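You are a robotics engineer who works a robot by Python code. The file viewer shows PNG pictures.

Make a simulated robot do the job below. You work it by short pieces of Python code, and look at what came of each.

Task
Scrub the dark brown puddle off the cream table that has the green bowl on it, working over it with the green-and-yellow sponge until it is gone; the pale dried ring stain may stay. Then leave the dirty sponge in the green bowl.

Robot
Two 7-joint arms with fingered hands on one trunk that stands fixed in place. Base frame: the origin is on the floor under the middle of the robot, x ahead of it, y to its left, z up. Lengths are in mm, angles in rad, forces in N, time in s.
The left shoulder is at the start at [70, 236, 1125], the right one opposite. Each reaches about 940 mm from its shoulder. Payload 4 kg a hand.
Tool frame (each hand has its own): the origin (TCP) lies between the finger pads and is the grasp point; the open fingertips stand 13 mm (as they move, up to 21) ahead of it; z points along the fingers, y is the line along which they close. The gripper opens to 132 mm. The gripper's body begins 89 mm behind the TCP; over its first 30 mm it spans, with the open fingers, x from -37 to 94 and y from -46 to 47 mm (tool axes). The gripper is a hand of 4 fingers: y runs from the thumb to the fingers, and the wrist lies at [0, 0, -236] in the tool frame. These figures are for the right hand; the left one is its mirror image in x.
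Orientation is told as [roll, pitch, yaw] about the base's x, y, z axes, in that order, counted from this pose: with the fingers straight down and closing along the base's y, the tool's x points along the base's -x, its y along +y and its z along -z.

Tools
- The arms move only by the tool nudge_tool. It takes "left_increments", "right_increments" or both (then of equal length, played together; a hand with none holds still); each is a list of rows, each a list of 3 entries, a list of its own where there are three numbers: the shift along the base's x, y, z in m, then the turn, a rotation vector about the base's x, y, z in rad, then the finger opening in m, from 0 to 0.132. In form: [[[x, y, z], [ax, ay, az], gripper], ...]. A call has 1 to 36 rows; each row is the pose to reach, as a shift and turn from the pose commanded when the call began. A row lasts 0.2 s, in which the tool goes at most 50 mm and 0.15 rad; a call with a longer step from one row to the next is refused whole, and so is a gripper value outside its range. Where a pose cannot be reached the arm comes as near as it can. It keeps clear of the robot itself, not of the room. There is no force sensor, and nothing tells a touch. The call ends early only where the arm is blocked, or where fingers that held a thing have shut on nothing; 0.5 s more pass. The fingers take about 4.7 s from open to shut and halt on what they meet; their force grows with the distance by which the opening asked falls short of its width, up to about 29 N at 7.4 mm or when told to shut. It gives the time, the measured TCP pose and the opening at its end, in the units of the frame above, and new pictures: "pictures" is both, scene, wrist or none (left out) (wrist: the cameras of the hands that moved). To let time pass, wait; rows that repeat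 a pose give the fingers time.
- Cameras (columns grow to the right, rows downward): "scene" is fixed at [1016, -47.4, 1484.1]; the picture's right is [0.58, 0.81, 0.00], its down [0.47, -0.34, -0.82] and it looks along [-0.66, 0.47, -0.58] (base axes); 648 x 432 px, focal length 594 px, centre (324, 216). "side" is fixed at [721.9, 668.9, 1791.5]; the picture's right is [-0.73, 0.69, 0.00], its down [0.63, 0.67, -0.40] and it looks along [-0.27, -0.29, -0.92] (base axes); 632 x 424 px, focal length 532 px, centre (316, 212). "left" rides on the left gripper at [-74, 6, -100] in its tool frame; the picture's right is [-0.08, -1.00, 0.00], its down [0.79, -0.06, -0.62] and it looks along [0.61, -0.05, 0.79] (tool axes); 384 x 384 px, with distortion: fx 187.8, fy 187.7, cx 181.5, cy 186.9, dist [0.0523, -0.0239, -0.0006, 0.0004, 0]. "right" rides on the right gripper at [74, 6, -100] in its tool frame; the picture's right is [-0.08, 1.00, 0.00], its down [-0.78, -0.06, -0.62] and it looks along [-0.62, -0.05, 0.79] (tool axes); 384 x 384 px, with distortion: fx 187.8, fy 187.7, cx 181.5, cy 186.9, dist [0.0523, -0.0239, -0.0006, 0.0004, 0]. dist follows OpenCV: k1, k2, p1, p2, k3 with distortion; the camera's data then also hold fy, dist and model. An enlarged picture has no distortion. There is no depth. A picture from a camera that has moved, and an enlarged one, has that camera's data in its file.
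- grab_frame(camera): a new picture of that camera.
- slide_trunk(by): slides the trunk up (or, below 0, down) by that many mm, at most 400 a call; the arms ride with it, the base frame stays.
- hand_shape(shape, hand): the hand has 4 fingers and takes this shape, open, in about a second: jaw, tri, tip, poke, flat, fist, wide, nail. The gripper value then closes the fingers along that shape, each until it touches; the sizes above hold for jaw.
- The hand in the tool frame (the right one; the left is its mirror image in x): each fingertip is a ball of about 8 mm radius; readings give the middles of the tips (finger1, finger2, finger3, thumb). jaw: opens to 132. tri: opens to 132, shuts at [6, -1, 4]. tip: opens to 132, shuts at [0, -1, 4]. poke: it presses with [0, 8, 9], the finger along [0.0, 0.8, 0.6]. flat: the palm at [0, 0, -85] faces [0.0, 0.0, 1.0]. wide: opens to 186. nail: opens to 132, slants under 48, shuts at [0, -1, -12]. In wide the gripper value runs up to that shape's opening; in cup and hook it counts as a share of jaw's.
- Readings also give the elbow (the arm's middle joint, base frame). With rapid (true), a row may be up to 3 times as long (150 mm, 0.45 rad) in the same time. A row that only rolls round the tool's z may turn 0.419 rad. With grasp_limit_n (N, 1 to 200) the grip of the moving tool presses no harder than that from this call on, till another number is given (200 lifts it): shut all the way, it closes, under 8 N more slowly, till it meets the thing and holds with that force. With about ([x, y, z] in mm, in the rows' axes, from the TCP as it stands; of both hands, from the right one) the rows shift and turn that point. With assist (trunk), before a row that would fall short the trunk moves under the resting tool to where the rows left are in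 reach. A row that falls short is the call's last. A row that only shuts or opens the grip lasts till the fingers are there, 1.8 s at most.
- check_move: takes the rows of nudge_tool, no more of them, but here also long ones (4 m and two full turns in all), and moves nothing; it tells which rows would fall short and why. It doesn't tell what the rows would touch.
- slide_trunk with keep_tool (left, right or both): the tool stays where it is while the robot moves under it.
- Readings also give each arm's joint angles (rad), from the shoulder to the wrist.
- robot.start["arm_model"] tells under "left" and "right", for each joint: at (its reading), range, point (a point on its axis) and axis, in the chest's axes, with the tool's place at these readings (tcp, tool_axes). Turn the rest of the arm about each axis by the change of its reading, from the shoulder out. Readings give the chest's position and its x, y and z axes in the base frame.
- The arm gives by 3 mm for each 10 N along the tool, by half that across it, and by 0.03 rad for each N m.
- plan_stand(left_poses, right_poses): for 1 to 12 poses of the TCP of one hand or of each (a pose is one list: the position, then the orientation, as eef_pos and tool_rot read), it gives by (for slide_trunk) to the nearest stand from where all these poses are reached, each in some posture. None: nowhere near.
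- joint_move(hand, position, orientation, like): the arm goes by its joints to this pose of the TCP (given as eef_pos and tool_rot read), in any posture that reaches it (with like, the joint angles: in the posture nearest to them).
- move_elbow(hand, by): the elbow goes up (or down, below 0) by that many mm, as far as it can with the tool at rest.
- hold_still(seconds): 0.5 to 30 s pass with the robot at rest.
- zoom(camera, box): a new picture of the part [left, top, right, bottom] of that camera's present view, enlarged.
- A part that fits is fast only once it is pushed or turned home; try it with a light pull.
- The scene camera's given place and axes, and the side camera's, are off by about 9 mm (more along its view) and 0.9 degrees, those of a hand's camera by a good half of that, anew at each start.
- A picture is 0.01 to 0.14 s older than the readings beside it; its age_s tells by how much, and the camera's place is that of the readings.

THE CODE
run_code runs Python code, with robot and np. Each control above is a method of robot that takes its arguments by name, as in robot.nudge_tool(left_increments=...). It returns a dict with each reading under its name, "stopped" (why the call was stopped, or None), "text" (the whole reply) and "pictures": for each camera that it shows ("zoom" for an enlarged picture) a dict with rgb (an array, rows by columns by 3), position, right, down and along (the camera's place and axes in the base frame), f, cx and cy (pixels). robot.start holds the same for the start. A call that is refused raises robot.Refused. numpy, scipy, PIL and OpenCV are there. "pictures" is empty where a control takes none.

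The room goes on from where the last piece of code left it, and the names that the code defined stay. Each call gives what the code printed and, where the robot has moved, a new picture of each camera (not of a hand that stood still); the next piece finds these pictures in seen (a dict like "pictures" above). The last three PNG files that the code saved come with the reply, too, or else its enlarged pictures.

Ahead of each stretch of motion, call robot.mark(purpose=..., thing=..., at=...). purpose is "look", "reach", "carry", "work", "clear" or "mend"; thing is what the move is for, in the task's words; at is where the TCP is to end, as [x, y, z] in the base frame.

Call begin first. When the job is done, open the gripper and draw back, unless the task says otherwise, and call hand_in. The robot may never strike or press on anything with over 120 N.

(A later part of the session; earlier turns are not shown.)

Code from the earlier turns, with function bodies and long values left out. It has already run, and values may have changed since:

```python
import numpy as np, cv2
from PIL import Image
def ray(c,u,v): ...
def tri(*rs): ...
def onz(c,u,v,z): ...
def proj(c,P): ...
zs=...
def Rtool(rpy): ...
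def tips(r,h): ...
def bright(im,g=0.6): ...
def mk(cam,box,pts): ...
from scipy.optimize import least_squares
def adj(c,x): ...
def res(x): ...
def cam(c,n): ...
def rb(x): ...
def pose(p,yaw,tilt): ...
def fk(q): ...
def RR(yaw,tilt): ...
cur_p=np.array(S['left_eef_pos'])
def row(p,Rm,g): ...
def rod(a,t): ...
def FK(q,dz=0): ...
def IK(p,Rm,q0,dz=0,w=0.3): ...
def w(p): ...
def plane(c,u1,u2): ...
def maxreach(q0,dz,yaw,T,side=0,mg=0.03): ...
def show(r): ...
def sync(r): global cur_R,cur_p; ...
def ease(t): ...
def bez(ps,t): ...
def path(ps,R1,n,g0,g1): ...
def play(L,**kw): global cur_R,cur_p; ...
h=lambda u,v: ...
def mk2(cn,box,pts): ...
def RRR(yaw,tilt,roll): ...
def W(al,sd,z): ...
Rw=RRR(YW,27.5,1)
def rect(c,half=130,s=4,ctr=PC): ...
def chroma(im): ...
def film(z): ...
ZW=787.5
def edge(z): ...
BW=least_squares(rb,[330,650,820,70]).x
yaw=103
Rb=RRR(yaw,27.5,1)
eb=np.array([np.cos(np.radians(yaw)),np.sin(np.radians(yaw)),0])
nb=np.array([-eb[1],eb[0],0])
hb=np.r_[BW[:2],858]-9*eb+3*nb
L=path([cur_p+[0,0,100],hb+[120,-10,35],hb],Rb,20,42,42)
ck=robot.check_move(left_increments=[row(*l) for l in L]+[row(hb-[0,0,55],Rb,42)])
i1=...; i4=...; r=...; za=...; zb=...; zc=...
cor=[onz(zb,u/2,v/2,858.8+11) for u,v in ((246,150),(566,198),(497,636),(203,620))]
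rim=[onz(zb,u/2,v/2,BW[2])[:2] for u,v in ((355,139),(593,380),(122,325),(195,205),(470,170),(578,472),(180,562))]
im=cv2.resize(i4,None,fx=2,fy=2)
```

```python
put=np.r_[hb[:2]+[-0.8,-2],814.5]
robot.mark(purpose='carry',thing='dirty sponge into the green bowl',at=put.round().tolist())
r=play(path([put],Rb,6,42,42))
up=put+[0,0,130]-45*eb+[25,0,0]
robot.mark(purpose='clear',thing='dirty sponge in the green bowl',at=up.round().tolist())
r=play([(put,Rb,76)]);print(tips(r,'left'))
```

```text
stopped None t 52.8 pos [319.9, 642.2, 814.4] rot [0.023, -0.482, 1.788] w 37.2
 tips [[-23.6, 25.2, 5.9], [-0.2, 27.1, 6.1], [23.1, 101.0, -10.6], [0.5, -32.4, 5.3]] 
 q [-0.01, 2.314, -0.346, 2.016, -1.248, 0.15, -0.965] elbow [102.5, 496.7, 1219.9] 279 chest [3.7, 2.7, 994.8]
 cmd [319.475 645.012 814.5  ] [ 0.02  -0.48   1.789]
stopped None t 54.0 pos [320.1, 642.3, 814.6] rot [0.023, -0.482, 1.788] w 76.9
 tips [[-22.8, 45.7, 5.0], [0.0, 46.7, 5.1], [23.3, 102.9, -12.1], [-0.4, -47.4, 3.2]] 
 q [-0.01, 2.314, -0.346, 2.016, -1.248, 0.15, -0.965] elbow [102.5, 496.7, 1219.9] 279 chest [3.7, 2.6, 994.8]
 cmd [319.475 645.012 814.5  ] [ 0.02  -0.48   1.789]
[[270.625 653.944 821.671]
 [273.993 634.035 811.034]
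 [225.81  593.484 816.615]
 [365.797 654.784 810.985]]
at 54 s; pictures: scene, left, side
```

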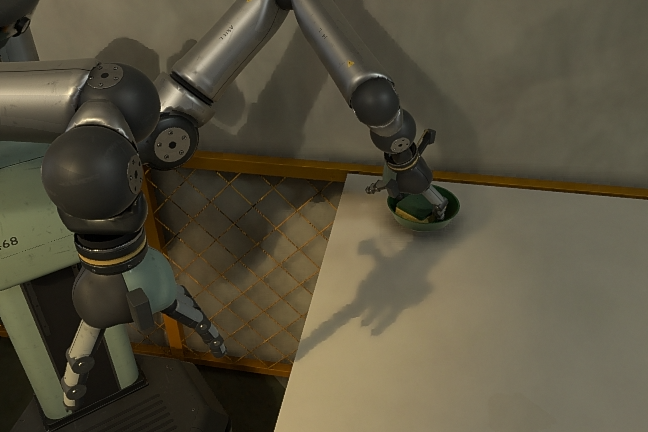

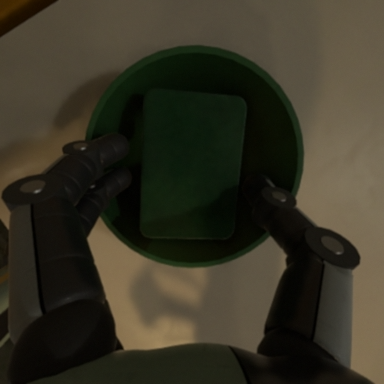

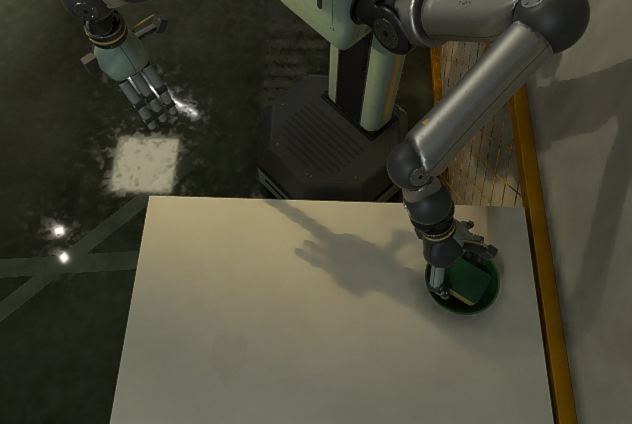

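```python
up=put+[90,-50,140]
robot.mark(purpose='clear',thing='dirty sponge in the green bowl',at=up.round().tolist())
L=path([put+[0,0,70],put+[0,0,125],up],Rb,10,76,76)
L=[(p,Rm,76 if i<3 else 76+(i-2)*6) for i,(p,Rm,g) in enumerate(L)]
ck=robot.check_move(left_increments=[row(*l) for l in L]);print(ck['text'])
if 'fall short' not in ck['text']:
    r=play(L)
    za,i1=mk2('side',[160,290,320,410],[]);print(edge(za))
    zd,i2=mk2('side',[110,190,450,424],[])
    Image.fromarray(np.vstack([i2,np.repeat(np.clip((chroma(zd['rgb'])-0.6)/0.35*255,0,255).astype(np.uint8)[...,None],3,2)])).save('a.png')
    _,i3=mk2('side',[415,230,515,325],[BW[:3]]);_,i4=mk2('scene',[370,165,480,245],[BW[:3]])
    Image.fromarray(np.vstack([i3,i4[:,:632]])).save('b.png')
```

```text
every row is in reach
left fingertips at the last pose, as now bent (base frame): [[360.0, 606.0, 961.0], [364.0, 586.0, 951.0], [316.0, 546.0, 956.0], [457.0, 607.0, 951.0]]
stopped None t 56.5 pos [408.2, 595.6, 955.8] rot [0.023, -0.482, 1.788] w 108.6
 tips [[-23.5, 65.4, 5.7], [0.5, 64.4, 5.3], [23.3, 102.9, -12.1], [-0.1, -65.2, 3.9]] 
 q [-0.197, 2.562, -0.005, 1.707, -1.426, 0.51, -1.1] elbow [157.3, 428.7, 1273.3] 192 chest [4.0, 2.3, 994.7]
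 cmd [409.475 595.012 954.5  ] [ 0.02  -0.48   1.789]
(array([0.984, 0.973, 0.954]), array([1.005, 1.003, 1.006]))
at 57 s; pictures: scene, left, side, a.png, b.png
```

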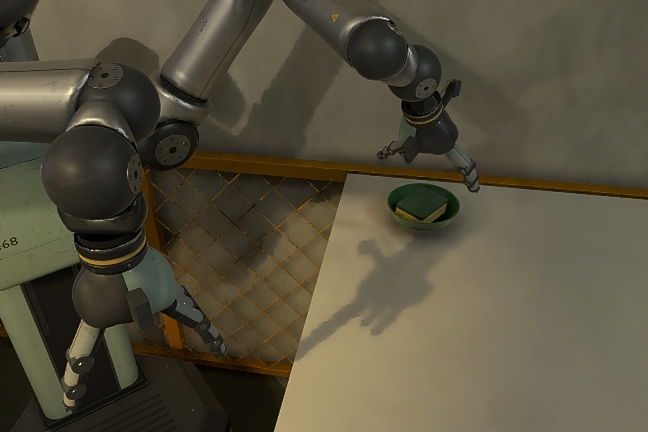

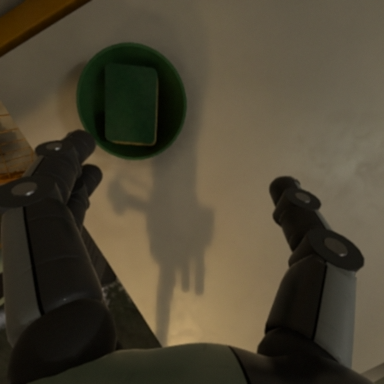

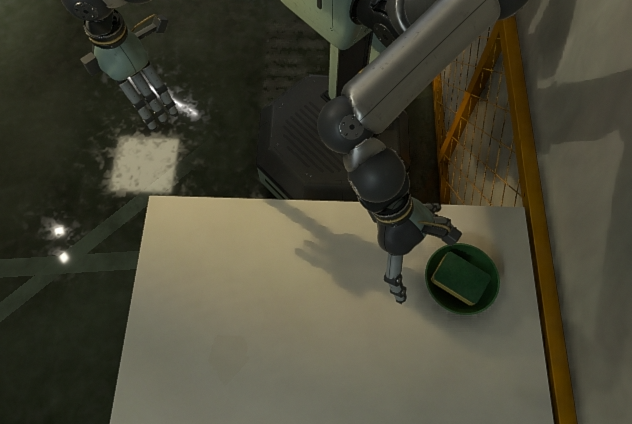

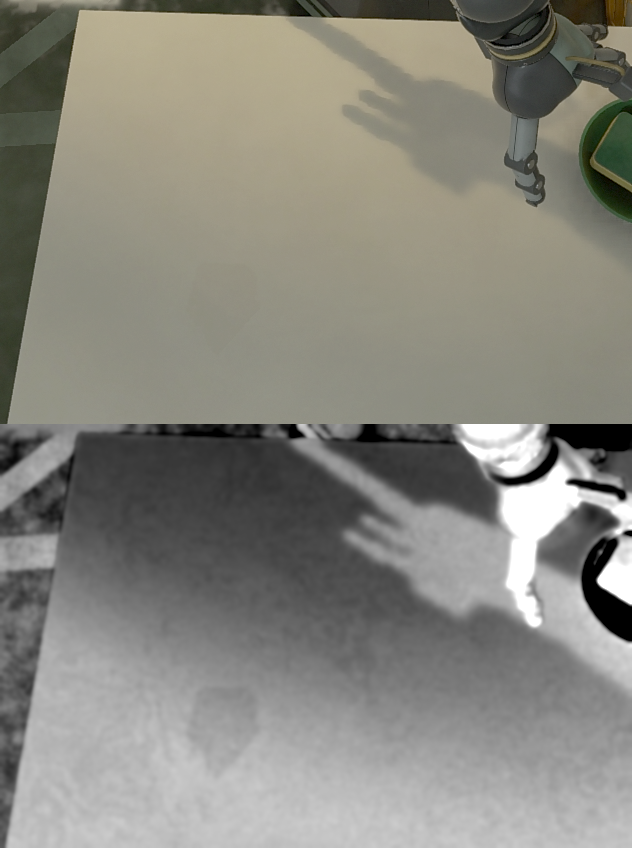

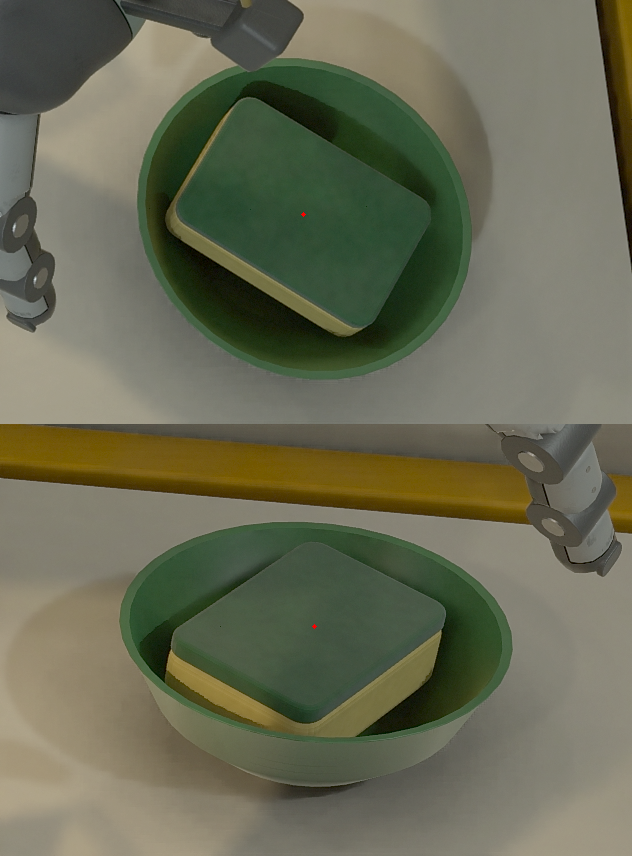

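```python
r=robot.hold_still(seconds=12)
za,i1=mk2('side',[160,290,320,410],[]);print(r['clock'],edge(za))
zd,i2=mk2('side',[110,190,450,424],[])
Image.fromarray(np.vstack([i2,np.repeat(np.clip((chroma(zd['rgb'])-0.6)/0.35*255,0,255).astype(np.uint8)[...,None],3,2)])).save('a.png')
```

```text
68.6 (array([1.   , 0.999, 1.   ]), array([1.007, 1.003, 1.005]))
at 69 s; pictures: scene, left, side, a.png
```

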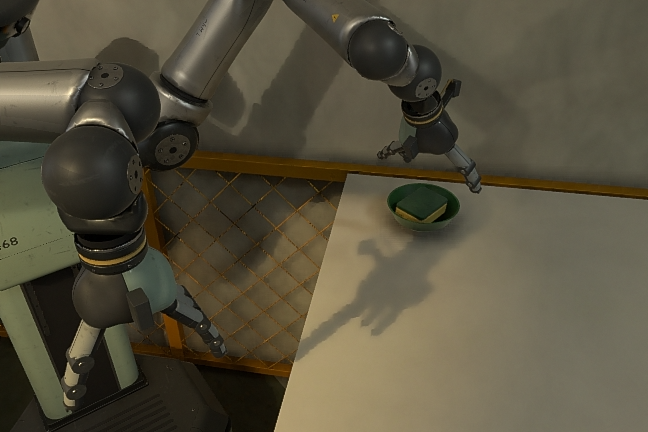

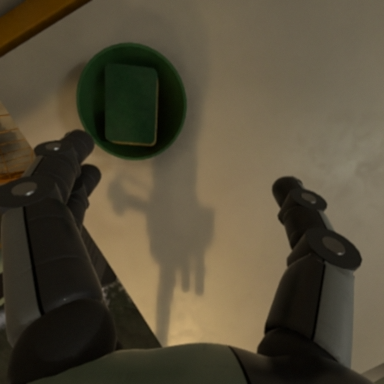

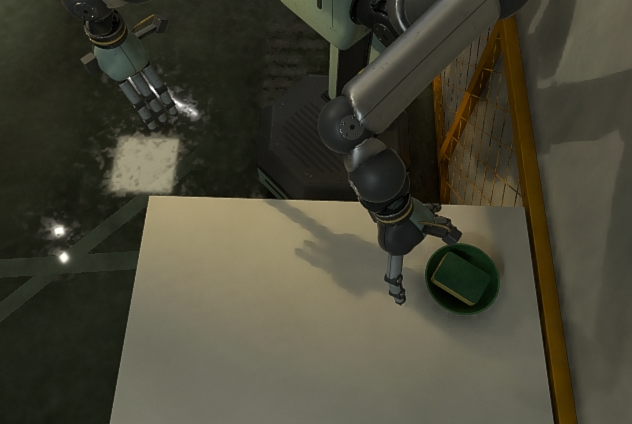

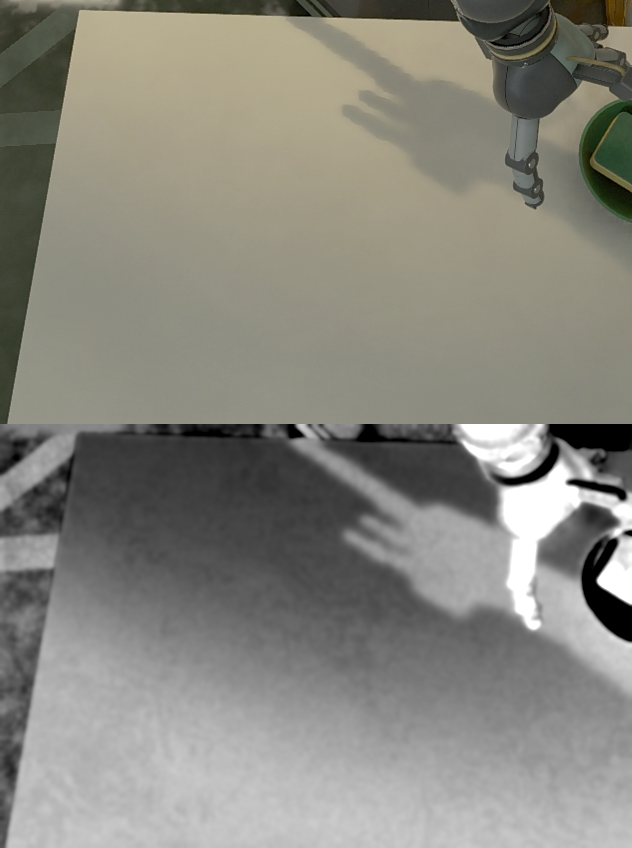

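Request:
hand_in()

```text
Handed in.
```

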